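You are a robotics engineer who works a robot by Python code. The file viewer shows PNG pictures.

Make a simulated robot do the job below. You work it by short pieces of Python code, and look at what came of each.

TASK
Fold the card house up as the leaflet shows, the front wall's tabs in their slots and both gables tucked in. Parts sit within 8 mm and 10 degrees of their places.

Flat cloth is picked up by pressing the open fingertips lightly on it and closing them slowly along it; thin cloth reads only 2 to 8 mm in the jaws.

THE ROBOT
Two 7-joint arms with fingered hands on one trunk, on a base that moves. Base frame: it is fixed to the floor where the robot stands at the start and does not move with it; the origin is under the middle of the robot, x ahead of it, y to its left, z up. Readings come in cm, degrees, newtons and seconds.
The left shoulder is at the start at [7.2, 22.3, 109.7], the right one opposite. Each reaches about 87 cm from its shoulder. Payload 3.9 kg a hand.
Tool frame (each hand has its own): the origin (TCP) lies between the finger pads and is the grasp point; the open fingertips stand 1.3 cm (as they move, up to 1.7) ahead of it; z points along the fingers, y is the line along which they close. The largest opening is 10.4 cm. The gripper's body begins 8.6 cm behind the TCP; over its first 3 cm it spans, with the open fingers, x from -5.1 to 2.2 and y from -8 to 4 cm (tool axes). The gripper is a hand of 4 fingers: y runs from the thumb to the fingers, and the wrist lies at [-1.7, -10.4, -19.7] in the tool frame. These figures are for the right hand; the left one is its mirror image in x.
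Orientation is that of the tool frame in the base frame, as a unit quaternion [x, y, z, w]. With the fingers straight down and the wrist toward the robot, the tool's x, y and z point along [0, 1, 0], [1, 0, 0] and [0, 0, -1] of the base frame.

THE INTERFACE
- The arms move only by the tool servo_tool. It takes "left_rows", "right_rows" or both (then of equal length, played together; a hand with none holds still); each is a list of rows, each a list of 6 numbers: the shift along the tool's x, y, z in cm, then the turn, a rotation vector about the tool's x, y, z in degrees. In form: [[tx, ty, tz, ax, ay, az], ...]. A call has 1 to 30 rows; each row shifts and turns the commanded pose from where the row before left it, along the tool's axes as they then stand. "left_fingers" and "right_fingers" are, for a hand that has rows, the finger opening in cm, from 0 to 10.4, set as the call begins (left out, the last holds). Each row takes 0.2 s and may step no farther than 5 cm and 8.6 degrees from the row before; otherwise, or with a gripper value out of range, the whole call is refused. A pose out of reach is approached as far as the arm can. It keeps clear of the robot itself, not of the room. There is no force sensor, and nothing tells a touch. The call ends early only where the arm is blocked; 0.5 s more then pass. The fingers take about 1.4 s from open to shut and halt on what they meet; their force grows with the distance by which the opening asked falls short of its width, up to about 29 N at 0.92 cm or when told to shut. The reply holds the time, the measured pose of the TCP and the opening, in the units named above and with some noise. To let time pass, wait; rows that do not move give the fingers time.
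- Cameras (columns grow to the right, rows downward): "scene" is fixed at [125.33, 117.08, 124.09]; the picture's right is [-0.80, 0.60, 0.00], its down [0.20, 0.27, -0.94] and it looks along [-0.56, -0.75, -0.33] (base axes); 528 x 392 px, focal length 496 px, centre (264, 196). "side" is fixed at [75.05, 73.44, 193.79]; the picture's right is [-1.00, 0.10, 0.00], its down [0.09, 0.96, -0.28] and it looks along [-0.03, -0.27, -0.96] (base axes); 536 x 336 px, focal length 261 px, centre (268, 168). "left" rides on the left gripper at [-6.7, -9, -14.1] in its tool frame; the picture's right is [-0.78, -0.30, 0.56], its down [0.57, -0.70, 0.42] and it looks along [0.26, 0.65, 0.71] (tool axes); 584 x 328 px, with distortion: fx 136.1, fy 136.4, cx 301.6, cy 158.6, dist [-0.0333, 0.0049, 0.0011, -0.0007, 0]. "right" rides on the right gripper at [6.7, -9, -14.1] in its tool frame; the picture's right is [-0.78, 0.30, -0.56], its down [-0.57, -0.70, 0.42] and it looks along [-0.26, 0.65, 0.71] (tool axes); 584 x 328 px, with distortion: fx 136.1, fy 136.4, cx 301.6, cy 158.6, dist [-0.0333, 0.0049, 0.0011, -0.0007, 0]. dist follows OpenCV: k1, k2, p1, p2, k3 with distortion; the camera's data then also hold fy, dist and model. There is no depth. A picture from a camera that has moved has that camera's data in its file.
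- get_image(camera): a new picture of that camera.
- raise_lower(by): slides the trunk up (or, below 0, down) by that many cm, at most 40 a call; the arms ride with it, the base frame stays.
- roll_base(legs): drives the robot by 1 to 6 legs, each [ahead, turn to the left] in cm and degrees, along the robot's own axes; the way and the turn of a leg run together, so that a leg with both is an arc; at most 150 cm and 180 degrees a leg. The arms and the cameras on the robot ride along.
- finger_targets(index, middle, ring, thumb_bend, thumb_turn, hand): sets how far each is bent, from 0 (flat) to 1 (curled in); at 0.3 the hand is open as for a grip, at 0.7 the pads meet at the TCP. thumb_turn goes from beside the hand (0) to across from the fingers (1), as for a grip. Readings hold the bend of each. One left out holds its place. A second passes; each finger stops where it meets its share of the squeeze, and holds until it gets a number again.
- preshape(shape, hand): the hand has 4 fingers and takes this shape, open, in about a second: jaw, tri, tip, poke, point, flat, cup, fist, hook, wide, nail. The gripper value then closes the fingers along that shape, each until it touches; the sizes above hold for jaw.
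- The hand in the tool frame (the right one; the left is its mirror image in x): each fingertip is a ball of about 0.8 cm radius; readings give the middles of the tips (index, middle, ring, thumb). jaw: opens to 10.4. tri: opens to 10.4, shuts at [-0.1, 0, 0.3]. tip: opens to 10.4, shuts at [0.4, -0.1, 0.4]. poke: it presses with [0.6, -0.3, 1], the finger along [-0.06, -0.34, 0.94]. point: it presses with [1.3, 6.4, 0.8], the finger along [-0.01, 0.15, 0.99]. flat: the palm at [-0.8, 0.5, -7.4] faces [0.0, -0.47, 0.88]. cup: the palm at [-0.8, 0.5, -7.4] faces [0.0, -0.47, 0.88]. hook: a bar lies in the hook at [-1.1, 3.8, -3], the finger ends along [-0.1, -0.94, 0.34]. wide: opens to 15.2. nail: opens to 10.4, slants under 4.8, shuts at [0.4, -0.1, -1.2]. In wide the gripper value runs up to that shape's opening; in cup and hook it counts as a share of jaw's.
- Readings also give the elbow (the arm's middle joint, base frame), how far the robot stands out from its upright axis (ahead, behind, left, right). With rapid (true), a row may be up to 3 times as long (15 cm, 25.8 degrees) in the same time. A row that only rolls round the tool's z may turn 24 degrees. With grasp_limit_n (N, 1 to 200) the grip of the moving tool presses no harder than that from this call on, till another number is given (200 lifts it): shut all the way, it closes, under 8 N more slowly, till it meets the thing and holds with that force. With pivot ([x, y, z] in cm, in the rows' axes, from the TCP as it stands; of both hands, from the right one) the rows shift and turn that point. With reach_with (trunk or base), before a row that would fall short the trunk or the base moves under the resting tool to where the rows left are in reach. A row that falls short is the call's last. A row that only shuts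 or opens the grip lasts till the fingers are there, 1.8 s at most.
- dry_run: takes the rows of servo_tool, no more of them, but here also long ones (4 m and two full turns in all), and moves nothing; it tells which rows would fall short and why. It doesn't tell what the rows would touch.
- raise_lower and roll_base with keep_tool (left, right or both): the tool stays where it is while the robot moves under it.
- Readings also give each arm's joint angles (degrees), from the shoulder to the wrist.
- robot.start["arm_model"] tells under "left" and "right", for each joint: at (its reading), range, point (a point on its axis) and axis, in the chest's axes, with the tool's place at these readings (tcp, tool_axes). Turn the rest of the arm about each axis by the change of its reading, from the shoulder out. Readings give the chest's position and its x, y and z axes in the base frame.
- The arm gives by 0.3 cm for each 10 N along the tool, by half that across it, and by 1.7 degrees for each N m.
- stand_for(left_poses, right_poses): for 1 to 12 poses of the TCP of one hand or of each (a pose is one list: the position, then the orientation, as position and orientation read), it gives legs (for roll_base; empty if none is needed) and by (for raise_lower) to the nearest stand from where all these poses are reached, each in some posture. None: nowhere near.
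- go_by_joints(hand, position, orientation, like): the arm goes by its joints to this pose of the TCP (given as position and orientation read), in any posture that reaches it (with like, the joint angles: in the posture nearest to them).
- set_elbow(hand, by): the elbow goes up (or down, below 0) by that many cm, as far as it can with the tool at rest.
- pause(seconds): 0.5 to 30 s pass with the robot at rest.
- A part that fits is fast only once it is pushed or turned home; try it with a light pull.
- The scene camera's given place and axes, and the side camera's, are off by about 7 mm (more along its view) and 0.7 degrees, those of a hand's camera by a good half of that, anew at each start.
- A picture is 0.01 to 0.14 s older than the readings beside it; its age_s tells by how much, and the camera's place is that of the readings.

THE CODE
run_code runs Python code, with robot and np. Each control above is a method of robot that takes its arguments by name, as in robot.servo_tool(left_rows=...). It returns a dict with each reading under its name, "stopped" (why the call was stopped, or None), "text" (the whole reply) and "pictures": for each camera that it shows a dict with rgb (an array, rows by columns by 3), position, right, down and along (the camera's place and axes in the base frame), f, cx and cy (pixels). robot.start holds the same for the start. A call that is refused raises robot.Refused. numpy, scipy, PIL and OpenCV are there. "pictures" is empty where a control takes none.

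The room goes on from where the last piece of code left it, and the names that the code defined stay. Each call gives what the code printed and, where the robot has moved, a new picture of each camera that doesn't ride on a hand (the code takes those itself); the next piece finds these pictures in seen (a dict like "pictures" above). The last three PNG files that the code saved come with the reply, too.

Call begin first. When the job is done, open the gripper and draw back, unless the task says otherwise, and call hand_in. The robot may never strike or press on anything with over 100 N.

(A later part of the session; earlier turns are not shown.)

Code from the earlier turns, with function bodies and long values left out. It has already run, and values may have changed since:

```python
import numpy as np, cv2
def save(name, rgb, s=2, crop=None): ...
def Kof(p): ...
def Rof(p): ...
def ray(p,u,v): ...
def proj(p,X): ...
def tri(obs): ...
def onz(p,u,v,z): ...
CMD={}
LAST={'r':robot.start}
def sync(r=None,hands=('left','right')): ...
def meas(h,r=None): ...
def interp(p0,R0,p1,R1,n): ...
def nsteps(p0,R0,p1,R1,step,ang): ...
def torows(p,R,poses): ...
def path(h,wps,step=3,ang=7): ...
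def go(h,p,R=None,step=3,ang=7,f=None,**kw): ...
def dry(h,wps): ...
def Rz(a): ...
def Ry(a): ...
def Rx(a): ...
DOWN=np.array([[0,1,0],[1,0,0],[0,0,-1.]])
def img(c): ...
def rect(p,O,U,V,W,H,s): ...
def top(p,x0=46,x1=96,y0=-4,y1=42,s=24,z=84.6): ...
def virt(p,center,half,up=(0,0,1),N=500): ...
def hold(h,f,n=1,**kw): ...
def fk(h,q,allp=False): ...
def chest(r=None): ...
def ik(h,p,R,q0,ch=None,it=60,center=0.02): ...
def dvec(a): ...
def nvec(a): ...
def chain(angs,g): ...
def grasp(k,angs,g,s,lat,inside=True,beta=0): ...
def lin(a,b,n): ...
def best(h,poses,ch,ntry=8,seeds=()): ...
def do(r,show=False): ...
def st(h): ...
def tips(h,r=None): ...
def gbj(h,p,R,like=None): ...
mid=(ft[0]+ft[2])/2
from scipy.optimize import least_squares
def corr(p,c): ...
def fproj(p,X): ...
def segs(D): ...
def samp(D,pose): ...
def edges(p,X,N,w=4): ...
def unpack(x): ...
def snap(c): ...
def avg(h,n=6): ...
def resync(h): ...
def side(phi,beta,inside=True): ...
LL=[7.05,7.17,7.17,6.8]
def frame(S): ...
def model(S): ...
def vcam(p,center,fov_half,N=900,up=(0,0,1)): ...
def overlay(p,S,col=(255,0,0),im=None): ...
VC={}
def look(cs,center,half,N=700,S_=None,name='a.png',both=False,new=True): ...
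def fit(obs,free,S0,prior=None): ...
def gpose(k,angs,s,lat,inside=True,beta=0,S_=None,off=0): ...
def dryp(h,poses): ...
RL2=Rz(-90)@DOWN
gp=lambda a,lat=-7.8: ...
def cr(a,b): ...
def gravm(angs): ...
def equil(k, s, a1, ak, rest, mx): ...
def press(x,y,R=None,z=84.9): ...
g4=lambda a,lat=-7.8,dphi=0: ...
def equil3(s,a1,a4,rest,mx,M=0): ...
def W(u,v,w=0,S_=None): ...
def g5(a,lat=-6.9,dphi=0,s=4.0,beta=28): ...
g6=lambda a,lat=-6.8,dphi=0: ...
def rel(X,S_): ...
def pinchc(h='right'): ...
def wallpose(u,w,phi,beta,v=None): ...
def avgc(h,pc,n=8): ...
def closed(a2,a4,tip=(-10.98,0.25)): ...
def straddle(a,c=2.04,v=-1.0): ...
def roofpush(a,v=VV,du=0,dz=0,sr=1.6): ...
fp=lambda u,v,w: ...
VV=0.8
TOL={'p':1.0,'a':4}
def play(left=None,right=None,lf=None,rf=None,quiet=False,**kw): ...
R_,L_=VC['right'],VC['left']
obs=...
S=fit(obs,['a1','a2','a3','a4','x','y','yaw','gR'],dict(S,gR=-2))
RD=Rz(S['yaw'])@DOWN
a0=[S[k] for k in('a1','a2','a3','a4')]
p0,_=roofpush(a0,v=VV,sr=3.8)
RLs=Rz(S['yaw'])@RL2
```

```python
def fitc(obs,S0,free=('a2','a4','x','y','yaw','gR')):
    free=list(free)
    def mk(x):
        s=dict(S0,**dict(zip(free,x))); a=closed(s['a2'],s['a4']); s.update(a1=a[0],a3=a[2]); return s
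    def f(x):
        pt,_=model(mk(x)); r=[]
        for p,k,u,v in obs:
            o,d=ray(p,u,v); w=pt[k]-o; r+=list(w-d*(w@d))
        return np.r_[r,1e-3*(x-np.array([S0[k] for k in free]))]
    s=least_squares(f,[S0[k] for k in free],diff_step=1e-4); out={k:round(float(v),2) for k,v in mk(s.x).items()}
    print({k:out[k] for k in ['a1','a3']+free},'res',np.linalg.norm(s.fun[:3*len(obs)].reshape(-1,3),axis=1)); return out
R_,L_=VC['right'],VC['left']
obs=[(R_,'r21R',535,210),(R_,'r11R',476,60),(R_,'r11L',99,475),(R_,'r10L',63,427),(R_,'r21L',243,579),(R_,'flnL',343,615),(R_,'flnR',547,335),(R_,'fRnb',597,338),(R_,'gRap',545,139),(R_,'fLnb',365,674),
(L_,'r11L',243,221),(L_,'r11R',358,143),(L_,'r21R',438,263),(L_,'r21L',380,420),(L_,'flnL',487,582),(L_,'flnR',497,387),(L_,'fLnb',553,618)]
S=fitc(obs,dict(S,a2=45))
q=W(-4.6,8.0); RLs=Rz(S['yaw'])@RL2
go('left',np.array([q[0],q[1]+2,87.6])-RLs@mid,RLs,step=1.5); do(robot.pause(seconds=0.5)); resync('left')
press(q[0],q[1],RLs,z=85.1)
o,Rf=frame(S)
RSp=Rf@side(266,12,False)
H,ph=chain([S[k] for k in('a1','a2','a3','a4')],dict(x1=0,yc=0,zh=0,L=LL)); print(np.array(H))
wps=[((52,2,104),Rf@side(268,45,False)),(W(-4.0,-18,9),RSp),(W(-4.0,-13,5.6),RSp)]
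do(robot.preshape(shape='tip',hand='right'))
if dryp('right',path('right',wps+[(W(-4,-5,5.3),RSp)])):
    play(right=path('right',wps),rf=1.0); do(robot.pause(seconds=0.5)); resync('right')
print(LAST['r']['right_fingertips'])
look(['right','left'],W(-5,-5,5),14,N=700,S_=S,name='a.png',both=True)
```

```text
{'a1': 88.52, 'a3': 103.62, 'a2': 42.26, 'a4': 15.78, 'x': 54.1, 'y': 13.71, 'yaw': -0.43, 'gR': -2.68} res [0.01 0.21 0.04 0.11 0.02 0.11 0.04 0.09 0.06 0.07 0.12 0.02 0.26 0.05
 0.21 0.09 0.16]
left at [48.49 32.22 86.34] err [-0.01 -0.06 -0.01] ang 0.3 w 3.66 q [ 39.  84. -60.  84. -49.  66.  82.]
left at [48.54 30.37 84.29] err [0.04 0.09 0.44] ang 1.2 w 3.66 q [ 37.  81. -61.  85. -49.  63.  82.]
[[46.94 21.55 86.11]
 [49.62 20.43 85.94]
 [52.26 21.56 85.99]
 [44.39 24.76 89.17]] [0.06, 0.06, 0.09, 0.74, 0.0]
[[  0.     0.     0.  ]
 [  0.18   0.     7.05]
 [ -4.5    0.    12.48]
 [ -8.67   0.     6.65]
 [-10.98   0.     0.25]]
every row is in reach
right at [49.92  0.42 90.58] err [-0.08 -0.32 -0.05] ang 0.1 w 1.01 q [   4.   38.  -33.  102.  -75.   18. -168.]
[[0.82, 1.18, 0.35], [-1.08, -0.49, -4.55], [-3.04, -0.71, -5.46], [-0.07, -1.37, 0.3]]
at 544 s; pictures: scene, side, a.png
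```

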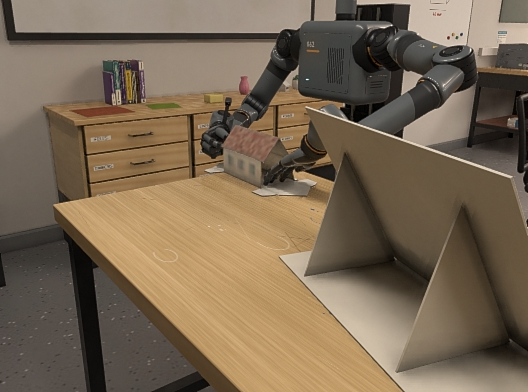

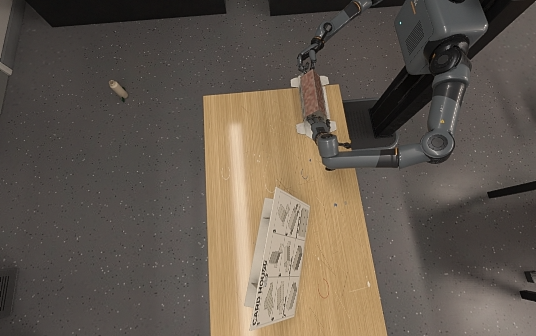

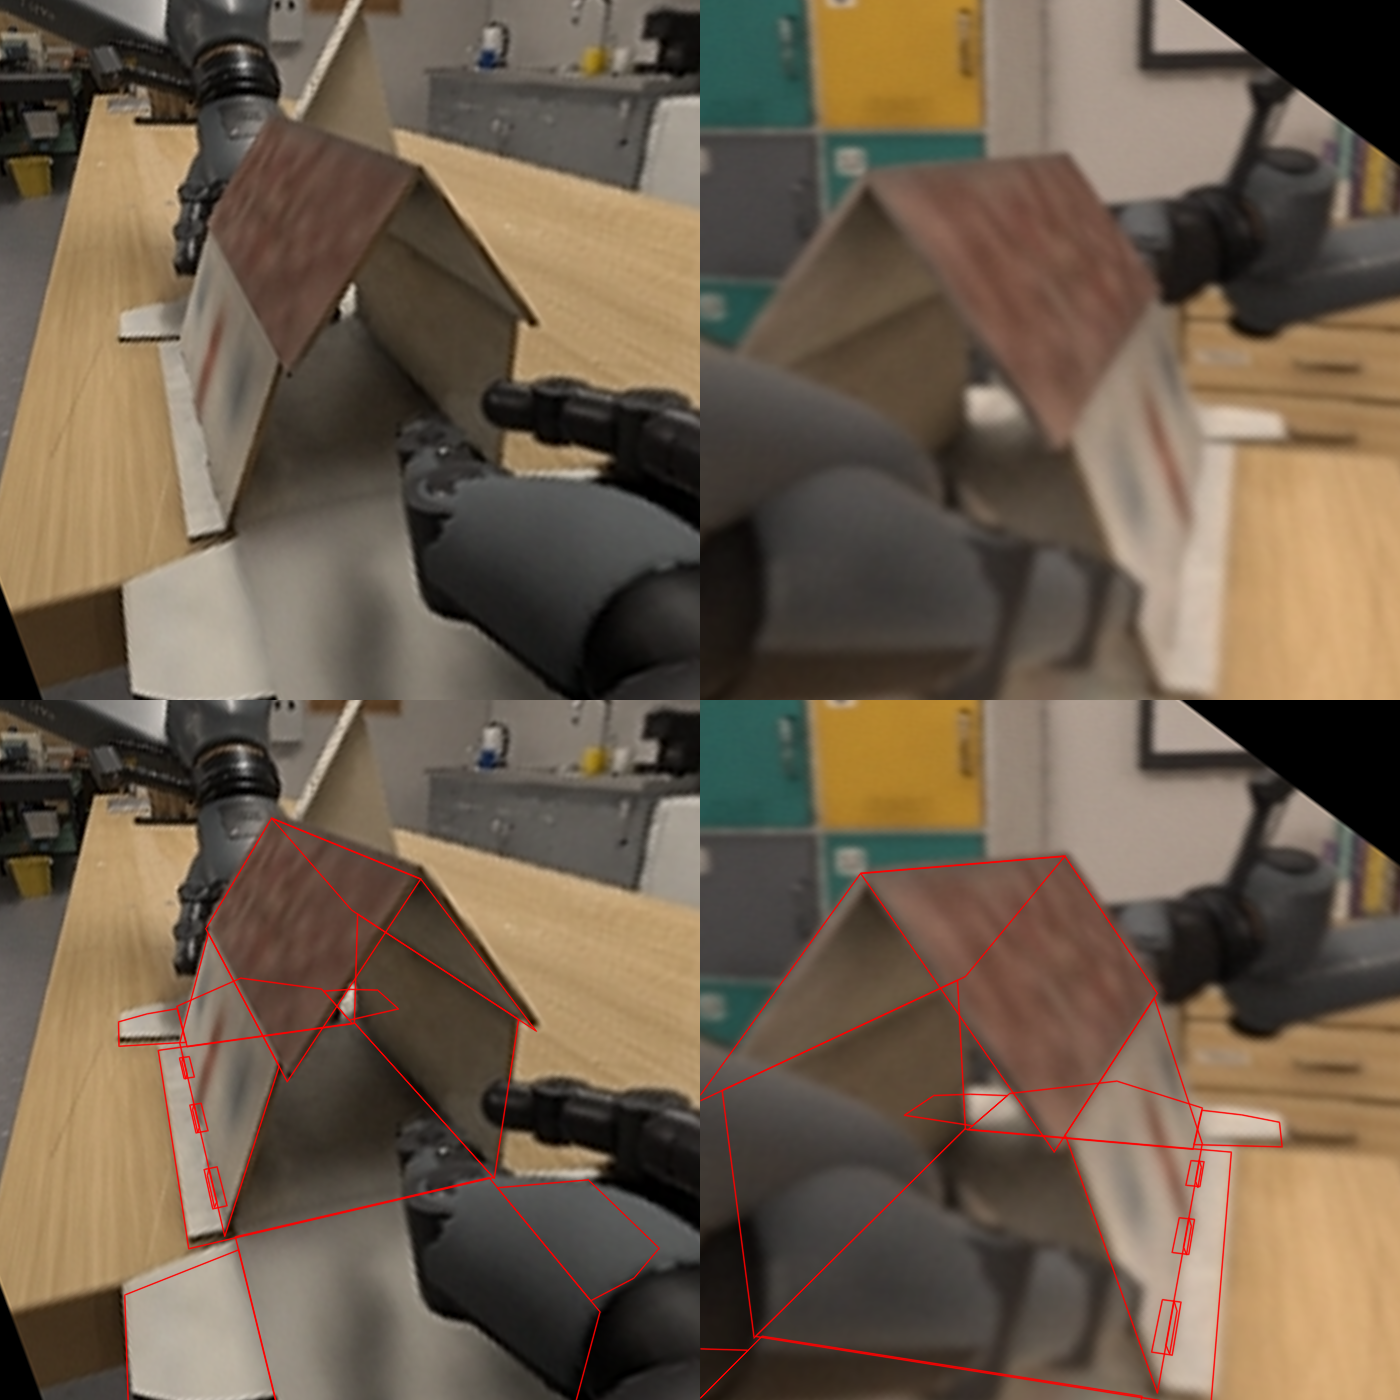

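```python
play(right=path('right',[(W(-4.7,-10,5.2),RSp),(W(-4.7,-5.6,5.2),RSp)],step=0.8))
look(['right','left'],W(-5,-5,5),12,N=700,name='b.png')
for f in [3.0,4.0,5.0]:
    r=hold('right',f,grasp_limit_n=200); r=do(robot.pause(seconds=0.5)); print(f,r['right_grip_width'],rel(tips('right')[[0,3]],S),meas('right')[0]-CMD['right'][0])
look(['right','left'],W(-5,-2,5),13,N=700,S_=S,name='a.png',both=True)
```

```text
right at [49.49  8.28 90.27] err [0.13 0.13 0.04] ang 0.2 w 1.01 q [  15.   36.  -44.  100.  -96.   10. -144.]
3.0 3.09 [[-2.35 -4.95  5.8 ]
 [-7.06 -5.27  5.27]] [ 0.1   0.05 -0.03]
4.0 4.13 [[-1.79 -4.9   5.88]
 [-7.53 -5.2   5.33]] [ 0.08  0.09 -0.01]
5.0 5.0 [[-1.32 -4.88  5.89]
 [-8.05 -5.2   5.32]] [ 0.07  0.09 -0.01]
at 552 s; pictures: scene, side, b.png, a.png
```

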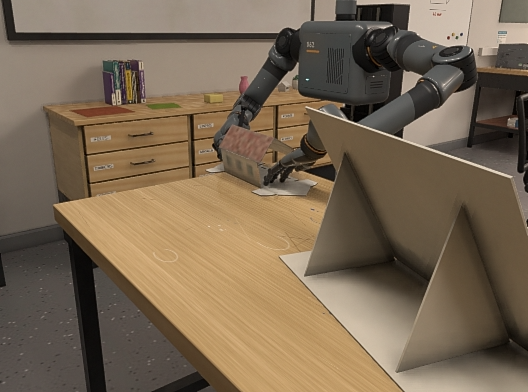

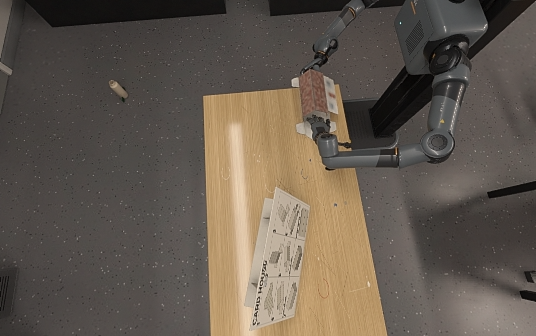

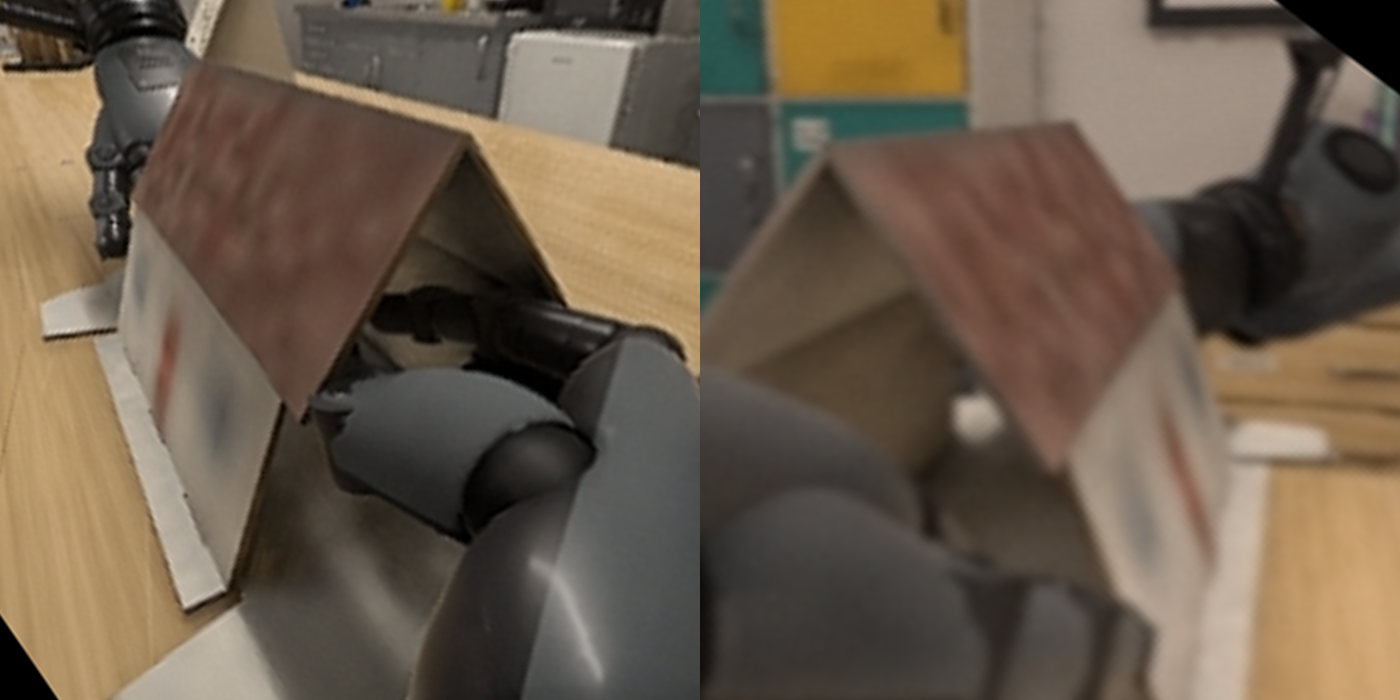

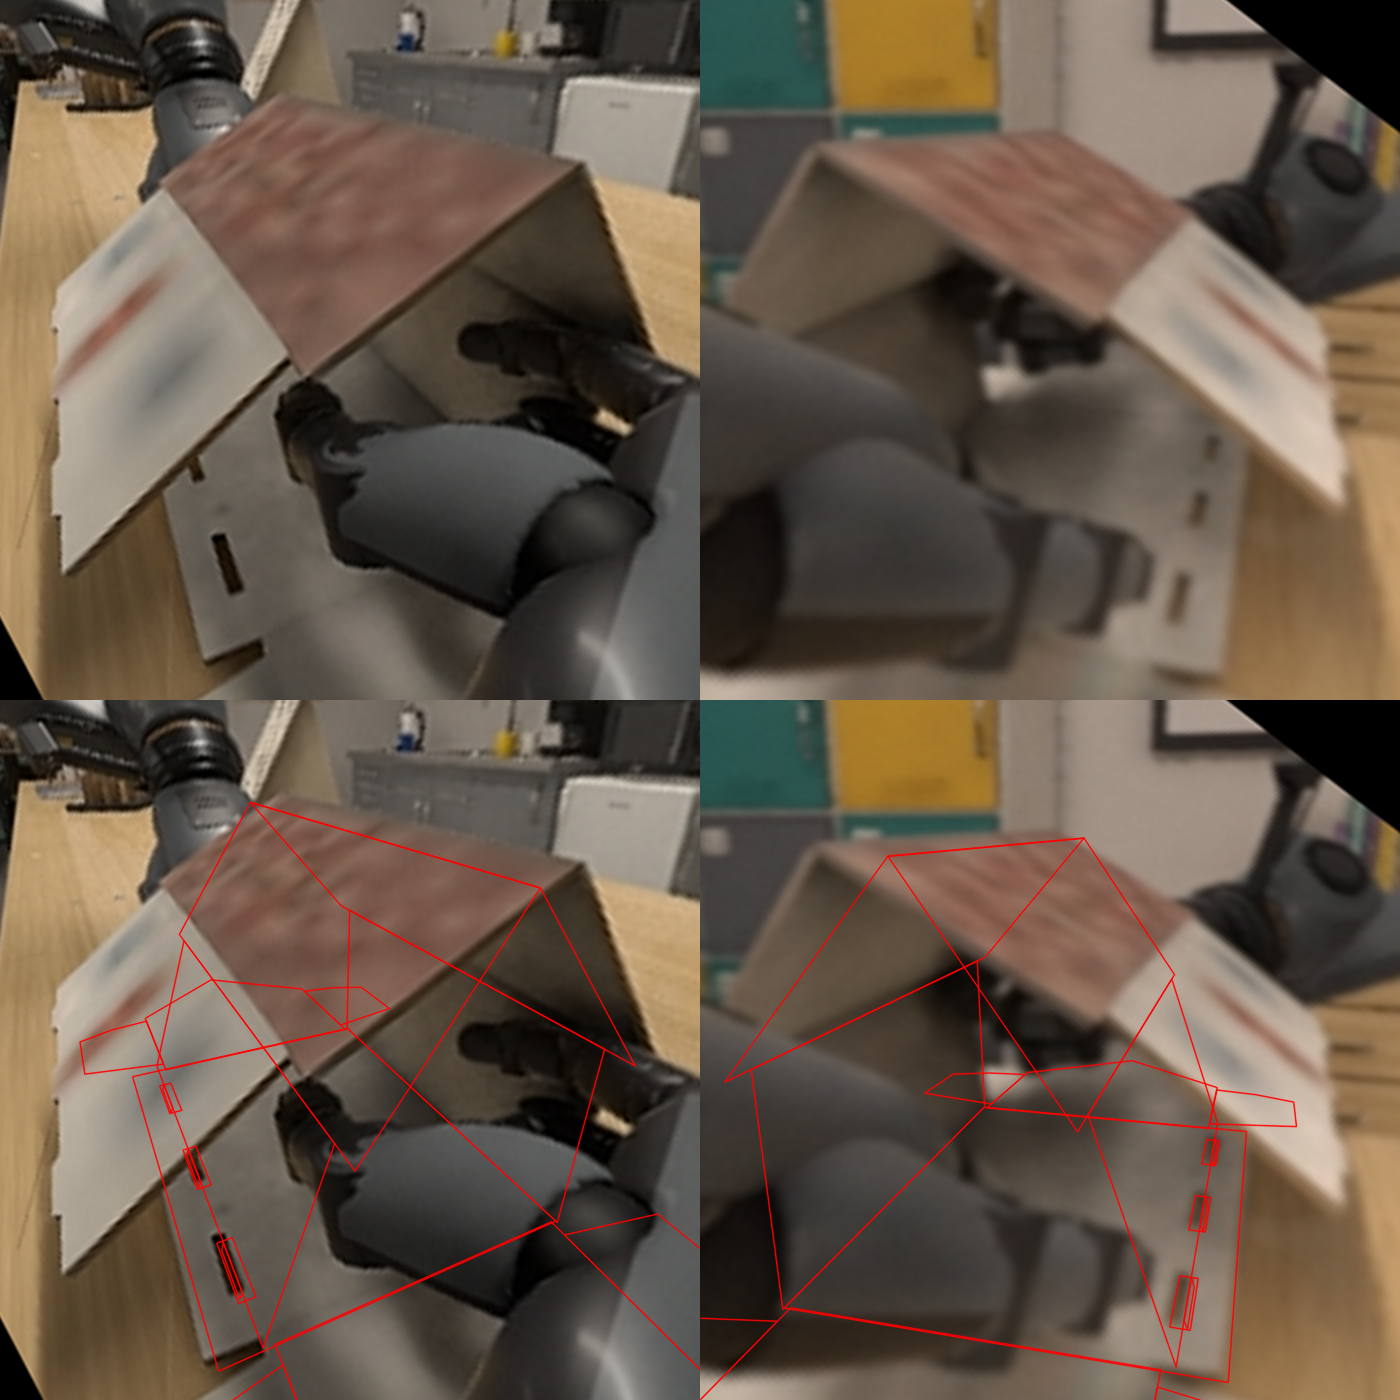

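```python
hold('right',1.0); do(robot.pause(seconds=0.5))
play(right=path('right',[(W(-4.7,-11,5.4),RSp),(W(-4.7,-15,8),RSp)],step=1))
look(['right','left'],W(-7,-2,5),15,N=700,name='a.png')
```

```text
right at [49.59 -1.08 92.63] err [ 0.3   0.17 -0.4 ] ang 0.3 w 0.96 q [   4.   42.  -31.  106.  -76.   19. -163.]
at 557 s; pictures: scene, side, a.png
```

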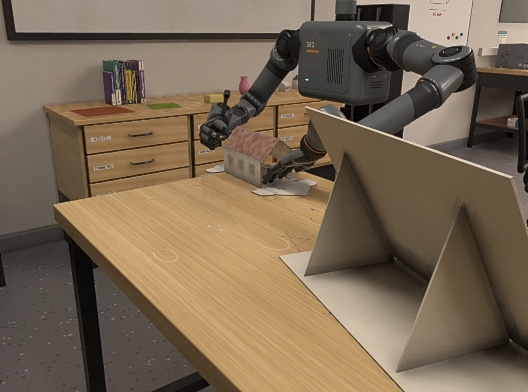

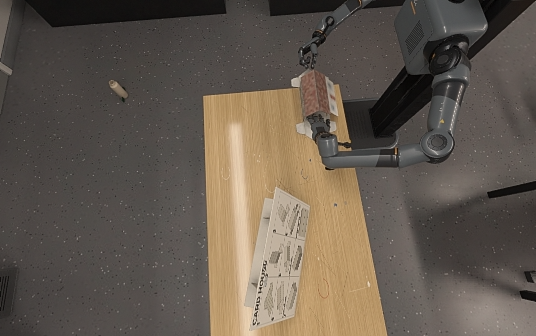

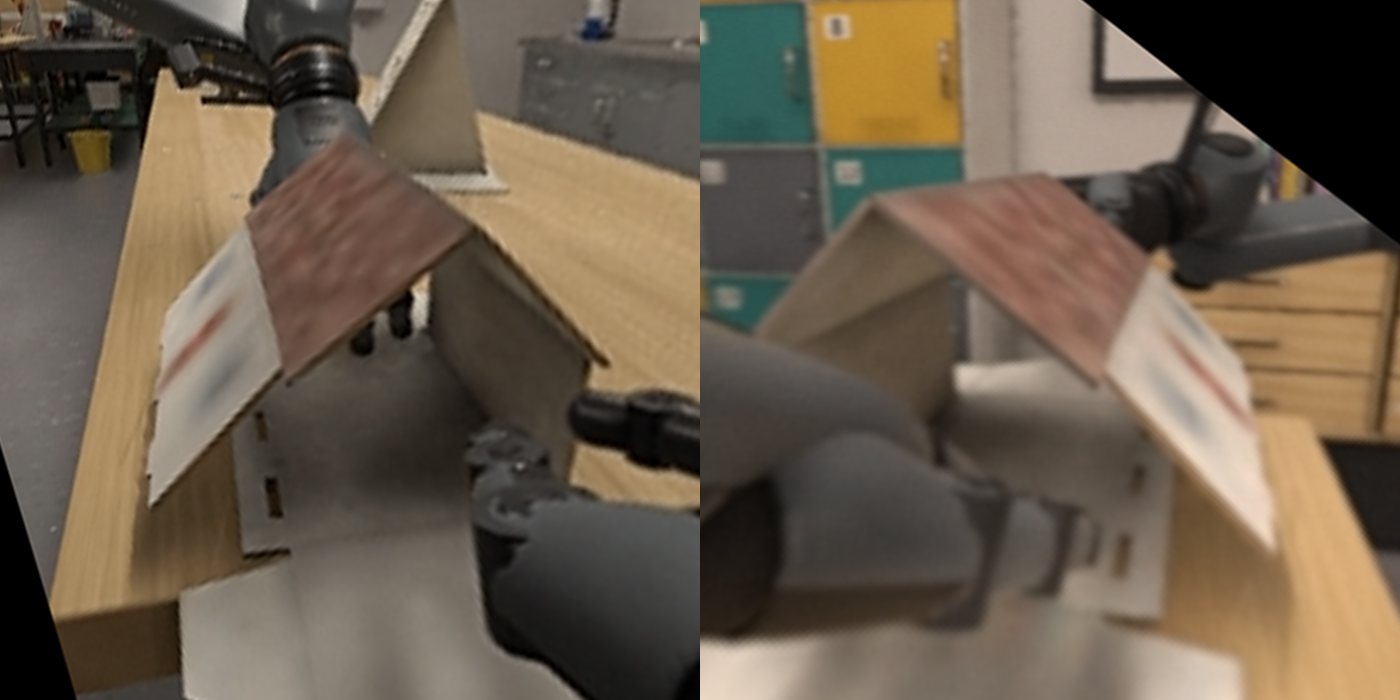

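```python
R_,L_=VC['right'],VC['left']
obs=[(R_,'r21R',288,384),(R_,'r11R',473,227),(R_,'r10R',607,364),(R_,'r11L',345,135),(R_,'r21L',246,217),(R_,'fw1R',152,507),(R_,'fw1L',168,308),(R_,'flnR',245,556),(R_,'fRnb',181,592),
(L_,'r11L',175,197),(L_,'r11R',347,174),(L_,'r21R',452,256),(L_,'r21L',395,386),(L_,'fw1L',576,555),(L_,'flnL',462,620),(L_,'fLnb',538,662)]
S=fit(obs,['a1','a2','a3','a4','x','y','yaw'],dict(S,a1=88,a2=46,a3=82,a4=10))
go('left',CMD['left'][0]+[0,0,2.2],step=0.7); go('left',CMD['left'][0]+[0,7,2],step=1.5)
go('right',CMD['right'][0]+[0,-6,1],step=2)
r=do(robot.raise_lower(by=7)); do(robot.pause(seconds=0.5)); resync('left'); resync('right'); st('left'); st('right')
a=[S[k] for k in('a1','a2','a3','a4')]
def wrench(a,lam,v,st_=1.2,si=5.9,ft=None):
    H,ph=chain(a,dict(x1=0,yc=0,zh=0,L=LL)); o,Rf=frame(S); R=Rf@side(ph[2]+lam,0,False)
    c=H[2]+(st_+si)/2*dvec(ph[2]); m=np.array([0.42,-0.1,0.35]) if ft is None else (ft[0]+ft[3])/2
    return W(c[0],v,c[2])-R@m,R
p,R=wrench(a,-58,-22)
b=best('right',[(p,R),wrench(a,-58,-8.3),wrench(a,-80,-8.3)],chest(),8,[LAST['r']['right_joint angles']]); print(*b[:4],sep='\n')
dryp('right',path('right',[(p,R),wrench(a,-58,-8.3),wrench(a,-80,-8.3)]))
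```

```text
{'a1': 87.95, 'a2': 46.3, 'a3': 82.89, 'a4': 8.97, 'x': 54.01, 'y': 13.76, 'yaw': -1.34} res [0.1  0.16 0.31 0.14 0.22 0.15 0.38 0.23 0.27 0.3  0.36 0.25 0.22 0.11
 0.32 0.33]
left at [48.52 30.31 86.08] err [0.02 0.03 0.03] ang 0.4 w 3.71 q [ 39.  83. -60.  87. -50.  64.  84.]
left at [48.52 37.35 88.05] err [ 0.02  0.07 -0.  ] ang 0.5 w 3.71 q [ 37.  87. -59.  79. -46.  72.  76.]
right at [49.19 -7.08 93.9 ] err [-0.1   0.17 -0.13] ang 0.1 w 0.96 q [  -4.   43.  -20.  108.  -70.   28. -169.]
left [48.46 37.48 95.13] q [38.0, 87.0, -59.9, 79.6, -45.0, 71.2, 75.4] el [17.07, 49.68, 124.45] w 3.71
right [ 49.18  -7.05 101.01] q [-3.9, 42.6, -19.8, 107.4, -71.0, 28.6, -168.7] el [7.83, -41.06, 102.36] w 0.96
(49, array([ 28.,  65., -53.,  95., -52.,  63., -72.]), array([ 42.,  45., -64.,  84., -50.,  65., -49.]))
(47, array([ 38.,  71., -68.,  97., -42.,  56., -78.]), array([ 49.,  49., -75.,  85., -40.,  60., -54.]))
(47, array([ 37.,  70., -67.,  97., -43.,  57., -78.]), array([ 48.,  48., -74.,  85., -41.,  60., -53.]))
(40, array([ 16.,  53., -32.,  93., -69.,  75., -65.]), array([ 33.,  38., -49.,  82., -64.,  73., -44.]))
every row is in reach
at 570 s; pictures: scene, side
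```

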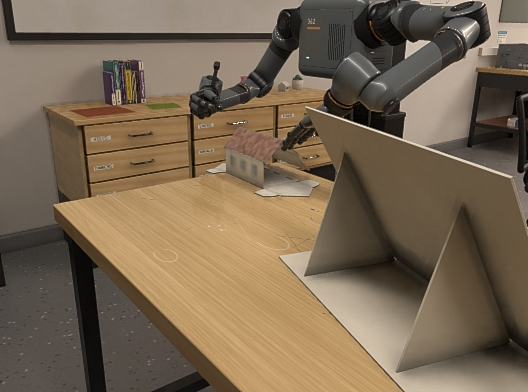

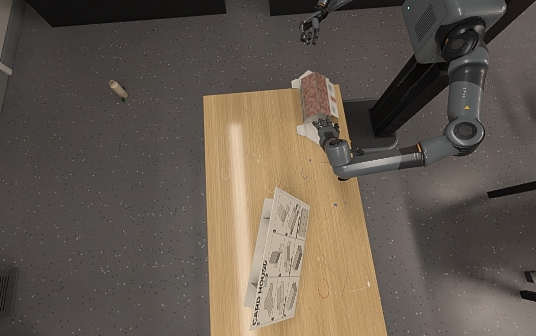

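```python
play(right=path('right',[wrench(a,-56,-22),wrench(a,-56,-13)]),rf=3.5); do(robot.pause(seconds=0.5)); resync('right')
ftR=np.array(LAST['r']['right_fingertips']); print(ftR)
play(right=path('right',[wrench(a,-56,-13,ft=ftR),wrench(a,-56,-8.1,ft=ftR)],step=0.8))
def onpanel(X,k,a):
    H,ph=chain(a,dict(x1=0,yc=0,zh=0,L=LL)); q=rel(X,S)-H[k]; return np.c_[q@dvec(ph[k]),q@nvec(ph[k]),q[:,1]]
print(onpanel(tips('right'),2,a))
look(['right','left'],W(-7,-4,7),12,N=700,S_=S,name='a.png',both=True)
```

```text
right at [45.93  0.6  94.85] err [ 0.24 -0.   -0.26] ang 0.2 w 3.39 q [ 31.  52. -53.  94. -64.  58. -62.]
[[ 0.94  2.43  0.38]
 [-1.1  -0.21 -4.59]
 [-3.04 -0.71 -5.46]
 [ 0.04 -2.62  0.26]]
right at [45.53  5.53 95.36] err [-0.21 -0.    0.22] ang 0.5 w 3.39 q [ 35.  47. -56.  94. -68.  55. -56.]
[[  5.43   1.47  -8.03]
 [  4.4   -1.68 -13.01]
 [  5.07  -3.57 -13.88]
 [  1.73  -2.08  -8.18]]
at 579 s; pictures: scene, side, a.png
```

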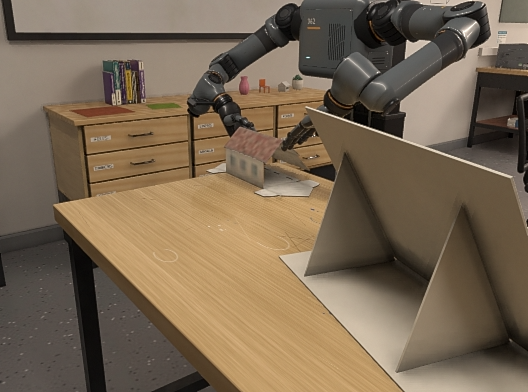

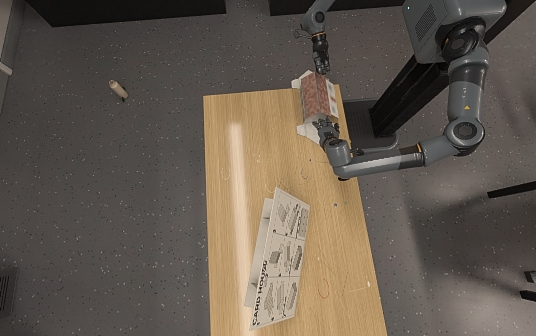

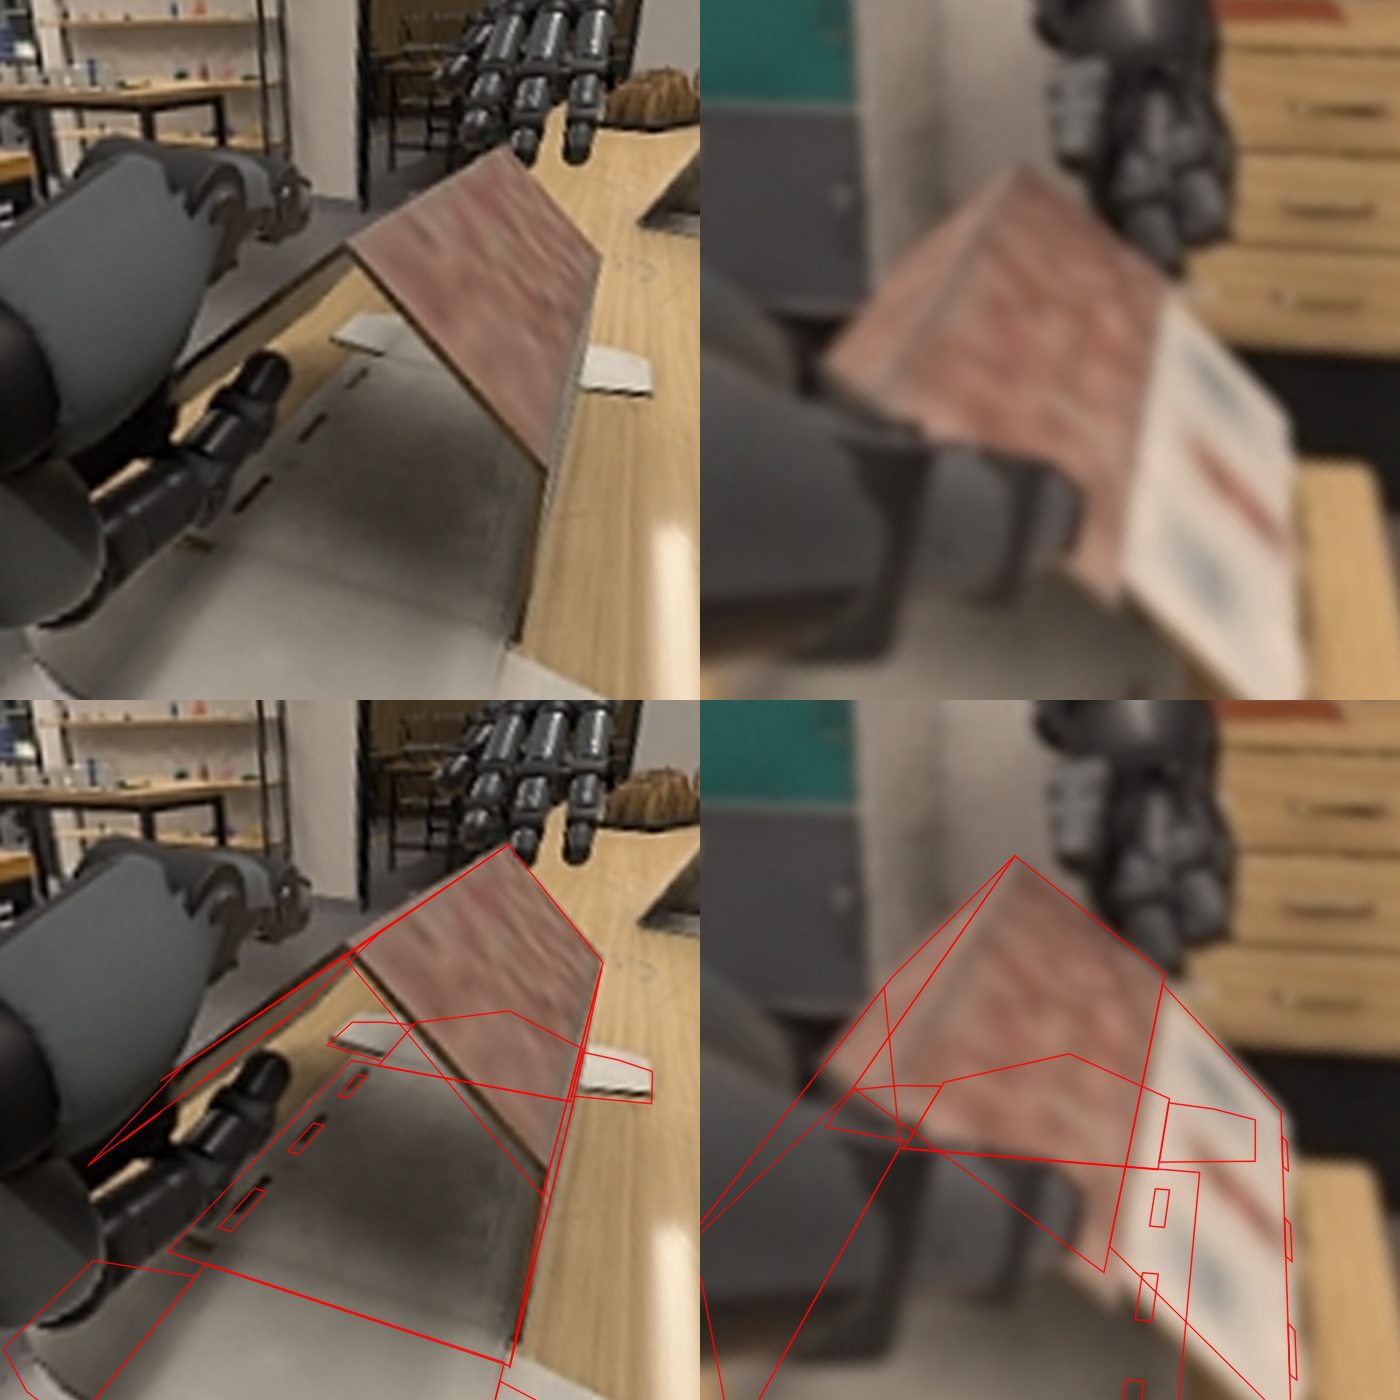

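```python
R_,L_=VC['right'],VC['left']
obs=[(R_,'r11R',349,243),(R_,'r10R',546,470),(R_,'r11L',505,146),(R_,'r10L',601,260),(R_,'bw0R',517,644),(R_,'flnR',176,541),(R_,'fLfb',652,394),(R_,'fLnb',332,339),
(L_,'r11R',322,165),(L_,'r21R',475,283),(L_,'r21L',415,612),(L_,'r10R',122,358),(L_,'fw1R',590,412)]
S=fit(obs,['a1','a2','a3','a4','x','y','yaw'],S)
a=[S[k] for k in('a1','a2','a3','a4')]
do(robot.pause(seconds=0.5)); resync('right')
play(right=path('right',[wrench(a,-56,-8.0,ft=ftR),wrench(a,-77,-8.0,ft=ftR)],step=0.5,ang=3))
print(onpanel(tips('right'),2,a))
r=do(robot.finger_targets(index=0.0,middle=0.0,ring=0.1,hand='left')); ring=np.array(r['left_fingertips'][2]); print(r['left_fingertips'])
RF=Rz(S['yaw']-64)@DOWN
def pusher(a4,s=5.3,v=-3.5,gap=0):
    aa=a[:3]+[a4]; H,ph=chain(aa,dict(x1=0,yc=0,zh=0,L=LL)); c=H[3]+s*dvec(ph[3])-(0.92+gap)*nvec(ph[3]); return fp(c[0],v,c[2])
print([rel(pusher(x)[0]+RF@ring,S) for x in (9,45,82)])
wps=[fp(-10,20,12),fp(-17,12,12),fp(-17,0,9),pusher(a[3],gap=1.0)]
if dryp('left',path('left',wps+[pusher(45),pusher(82)],step=4)):
    play(left=path('left',wps,step=2.5)); do(robot.pause(seconds=0.5)); resync('left')
print(onpanel(tips('left'),3,a))
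look(['right','scene'],W(-9,-4,6),12,N=700,name='a.png')
```

```text
{'a1': 85.29, 'a2': 52.9, 'a3': 74.24, 'a4': 10.86, 'x': 53.95, 'y': 15.31, 'yaw': -0.11} res [0.62 0.58 0.12 0.35 0.46 0.63 0.45 0.19 0.75 0.25 0.28 3.11 0.31]
right at [45.83  7.04 95.32] err [0.07 0.03 0.11] ang 0.4 w 3.4 q [ 40.  39. -59.  80. -56.  69. -45.]
[[  5.79   0.95  -7.92]
 [  3.66  -1.66 -12.87]
 [  3.6   -3.66 -13.73]
 [  1.    -1.17  -7.91]]
[[-1.68, 9.58, -2.52], [1.11, 10.6, -1.91], [3.83, 8.55, -1.29], [-4.05, 5.64, -4.75]]
[array([-15.4 ,  -3.5 ,   5.14]), array([-12.87,  -3.5 ,   2.99]), array([-9.46, -3.5 ,  2.76])]
every row is in reach
left at [30.82 17.67 89.31] err [ 0.05 -0.19 -0.15] ang 0.2 w 3.67 q [ -26.   61.   -4.  130. -104.   56.  136.]
[[  7.94  -5.75  -6.95]
 [  6.06  -3.32  -6.76]
 [  5.42  -1.87  -3.76]
 [  9.07 -10.06  -4.56]]
at 596 s; pictures: scene, side, a.png
```

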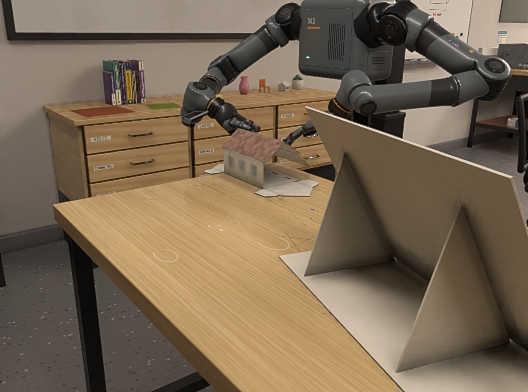

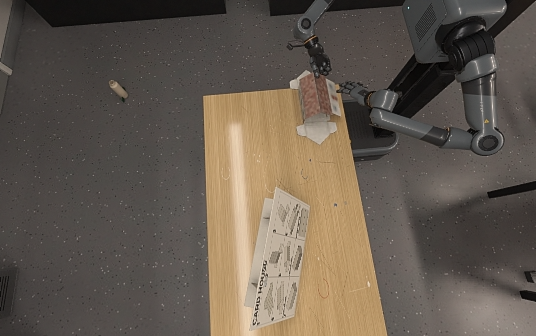

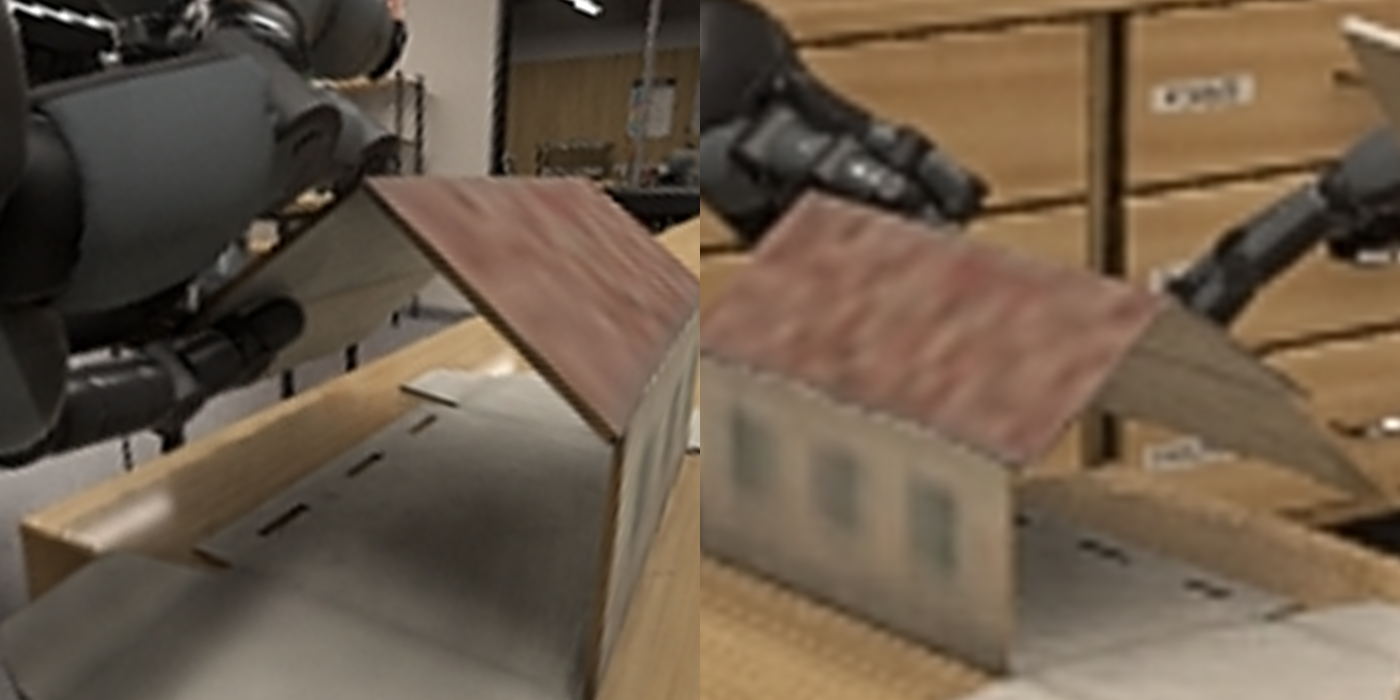

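```python
_model=model
def model(S):
    pt,polys=_model(S)
    for i in 'LMR': pt['s'+i]=np.mean([pt['s'+i+k] for k in 'abcd'],0)
    return pt,polys
R_=VC['right']
obs=[(R_,'r11R',366,180),(R_,'r10R',615,441),(R_,'r11L',588,180),(R_,'flnR',192,550),(R_,'fLnb',402,388),(R_,'sR',284,519),(R_,'sM',364,465),(R_,'sL',422,424)]
S=fit(obs,['a1','a2','x','y','yaw'],S)
look(['right','left'],W(-10,-2,5),13,N=700,S_=S,name='a.png',both=True)
```

```text
{'a1': 87.05, 'a2': 52.98, 'x': 54.38, 'y': 14.79, 'yaw': 0.64} res [0.15 0.07 0.15 0.06 0.06 0.04 0.07 0.09]
at 596 s; pictures: a.png
```

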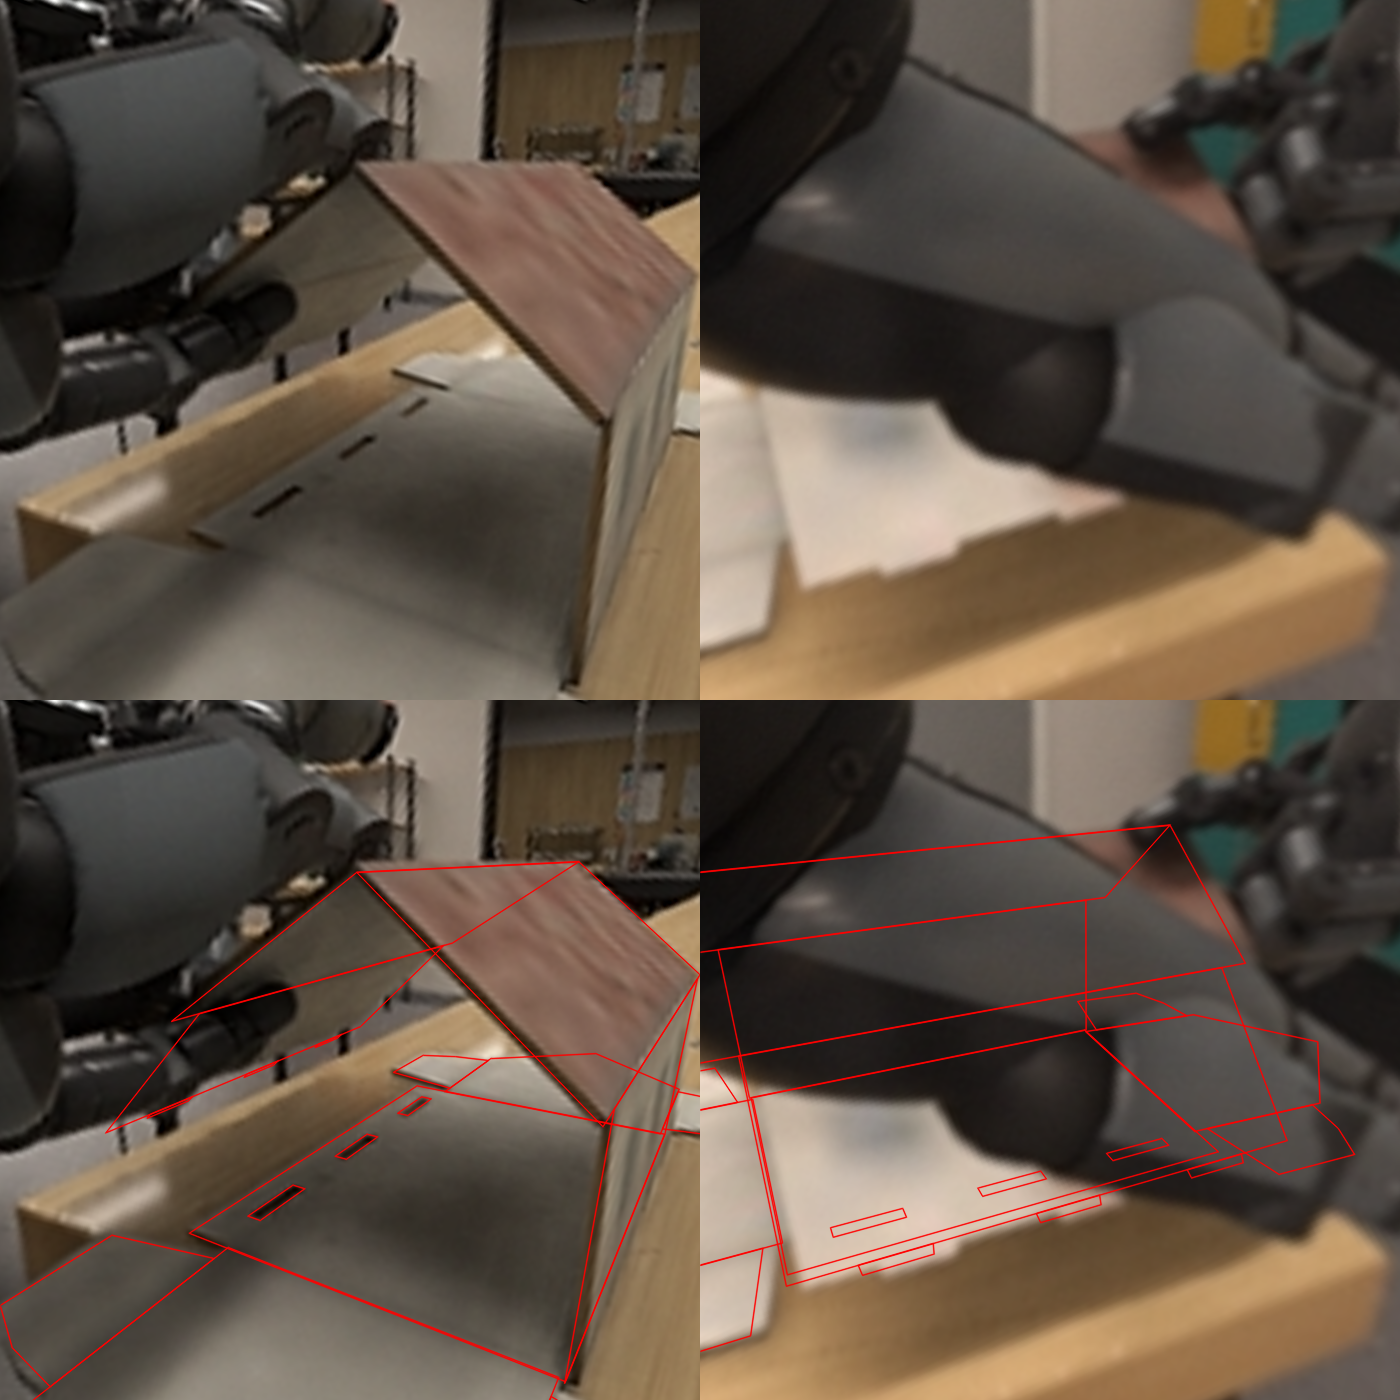

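```python
S.update(y=14.55); a=[S[k] for k in('a1','a2','a3','a4')]
RF=Rz(-64)@DOWN
print(onpanel(tips('right'),2,a))
play(left=path('left',[pusher(a[3],gap=0.5)],step=0.6))
play(left=[pusher(x) for x in np.linspace(a[3],55,14)])
print(onpanel(tips('right'),2,a),LAST['r']['right_fingertips'],meas('right')[0]-CMD['right'][0])
look(['right','scene'],W(-8,-2,6),13,N=700,S_=dict(S,a4=55),name='a.png',both=True)
```

```text
[[  5.9    0.55  -6.96]
 [  3.74  -2.05 -11.98]
 [  3.63  -4.06 -12.82]
 [  1.12  -1.38  -7.13]]
left at [31.22 16.87 88.67] err [-0.21 -0.01  0.08] ang 0.3 w 3.67 q [ -23.   60.   -7.  129. -106.   56.  137.]
left at [34.99 17.03 86.01] err [-0.19  0.11 -0.05] ang 0.3 w 3.67 q [ -15.   56.  -13.  120. -107.   57.  135.]
[[  5.67   0.52  -7.07]
 [  3.67  -2.02 -12.  ]
 [  3.57  -4.03 -12.85]
 [  1.07  -1.35  -7.21]] [[0.92, 2.29, 0.35], [-1.1, -0.21, -4.59], [-3.04, -0.71, -5.46], [0.01, -2.59, 0.23]] [0.11 0.02 0.13]
at 600 s; pictures: scene, side, a.png
```

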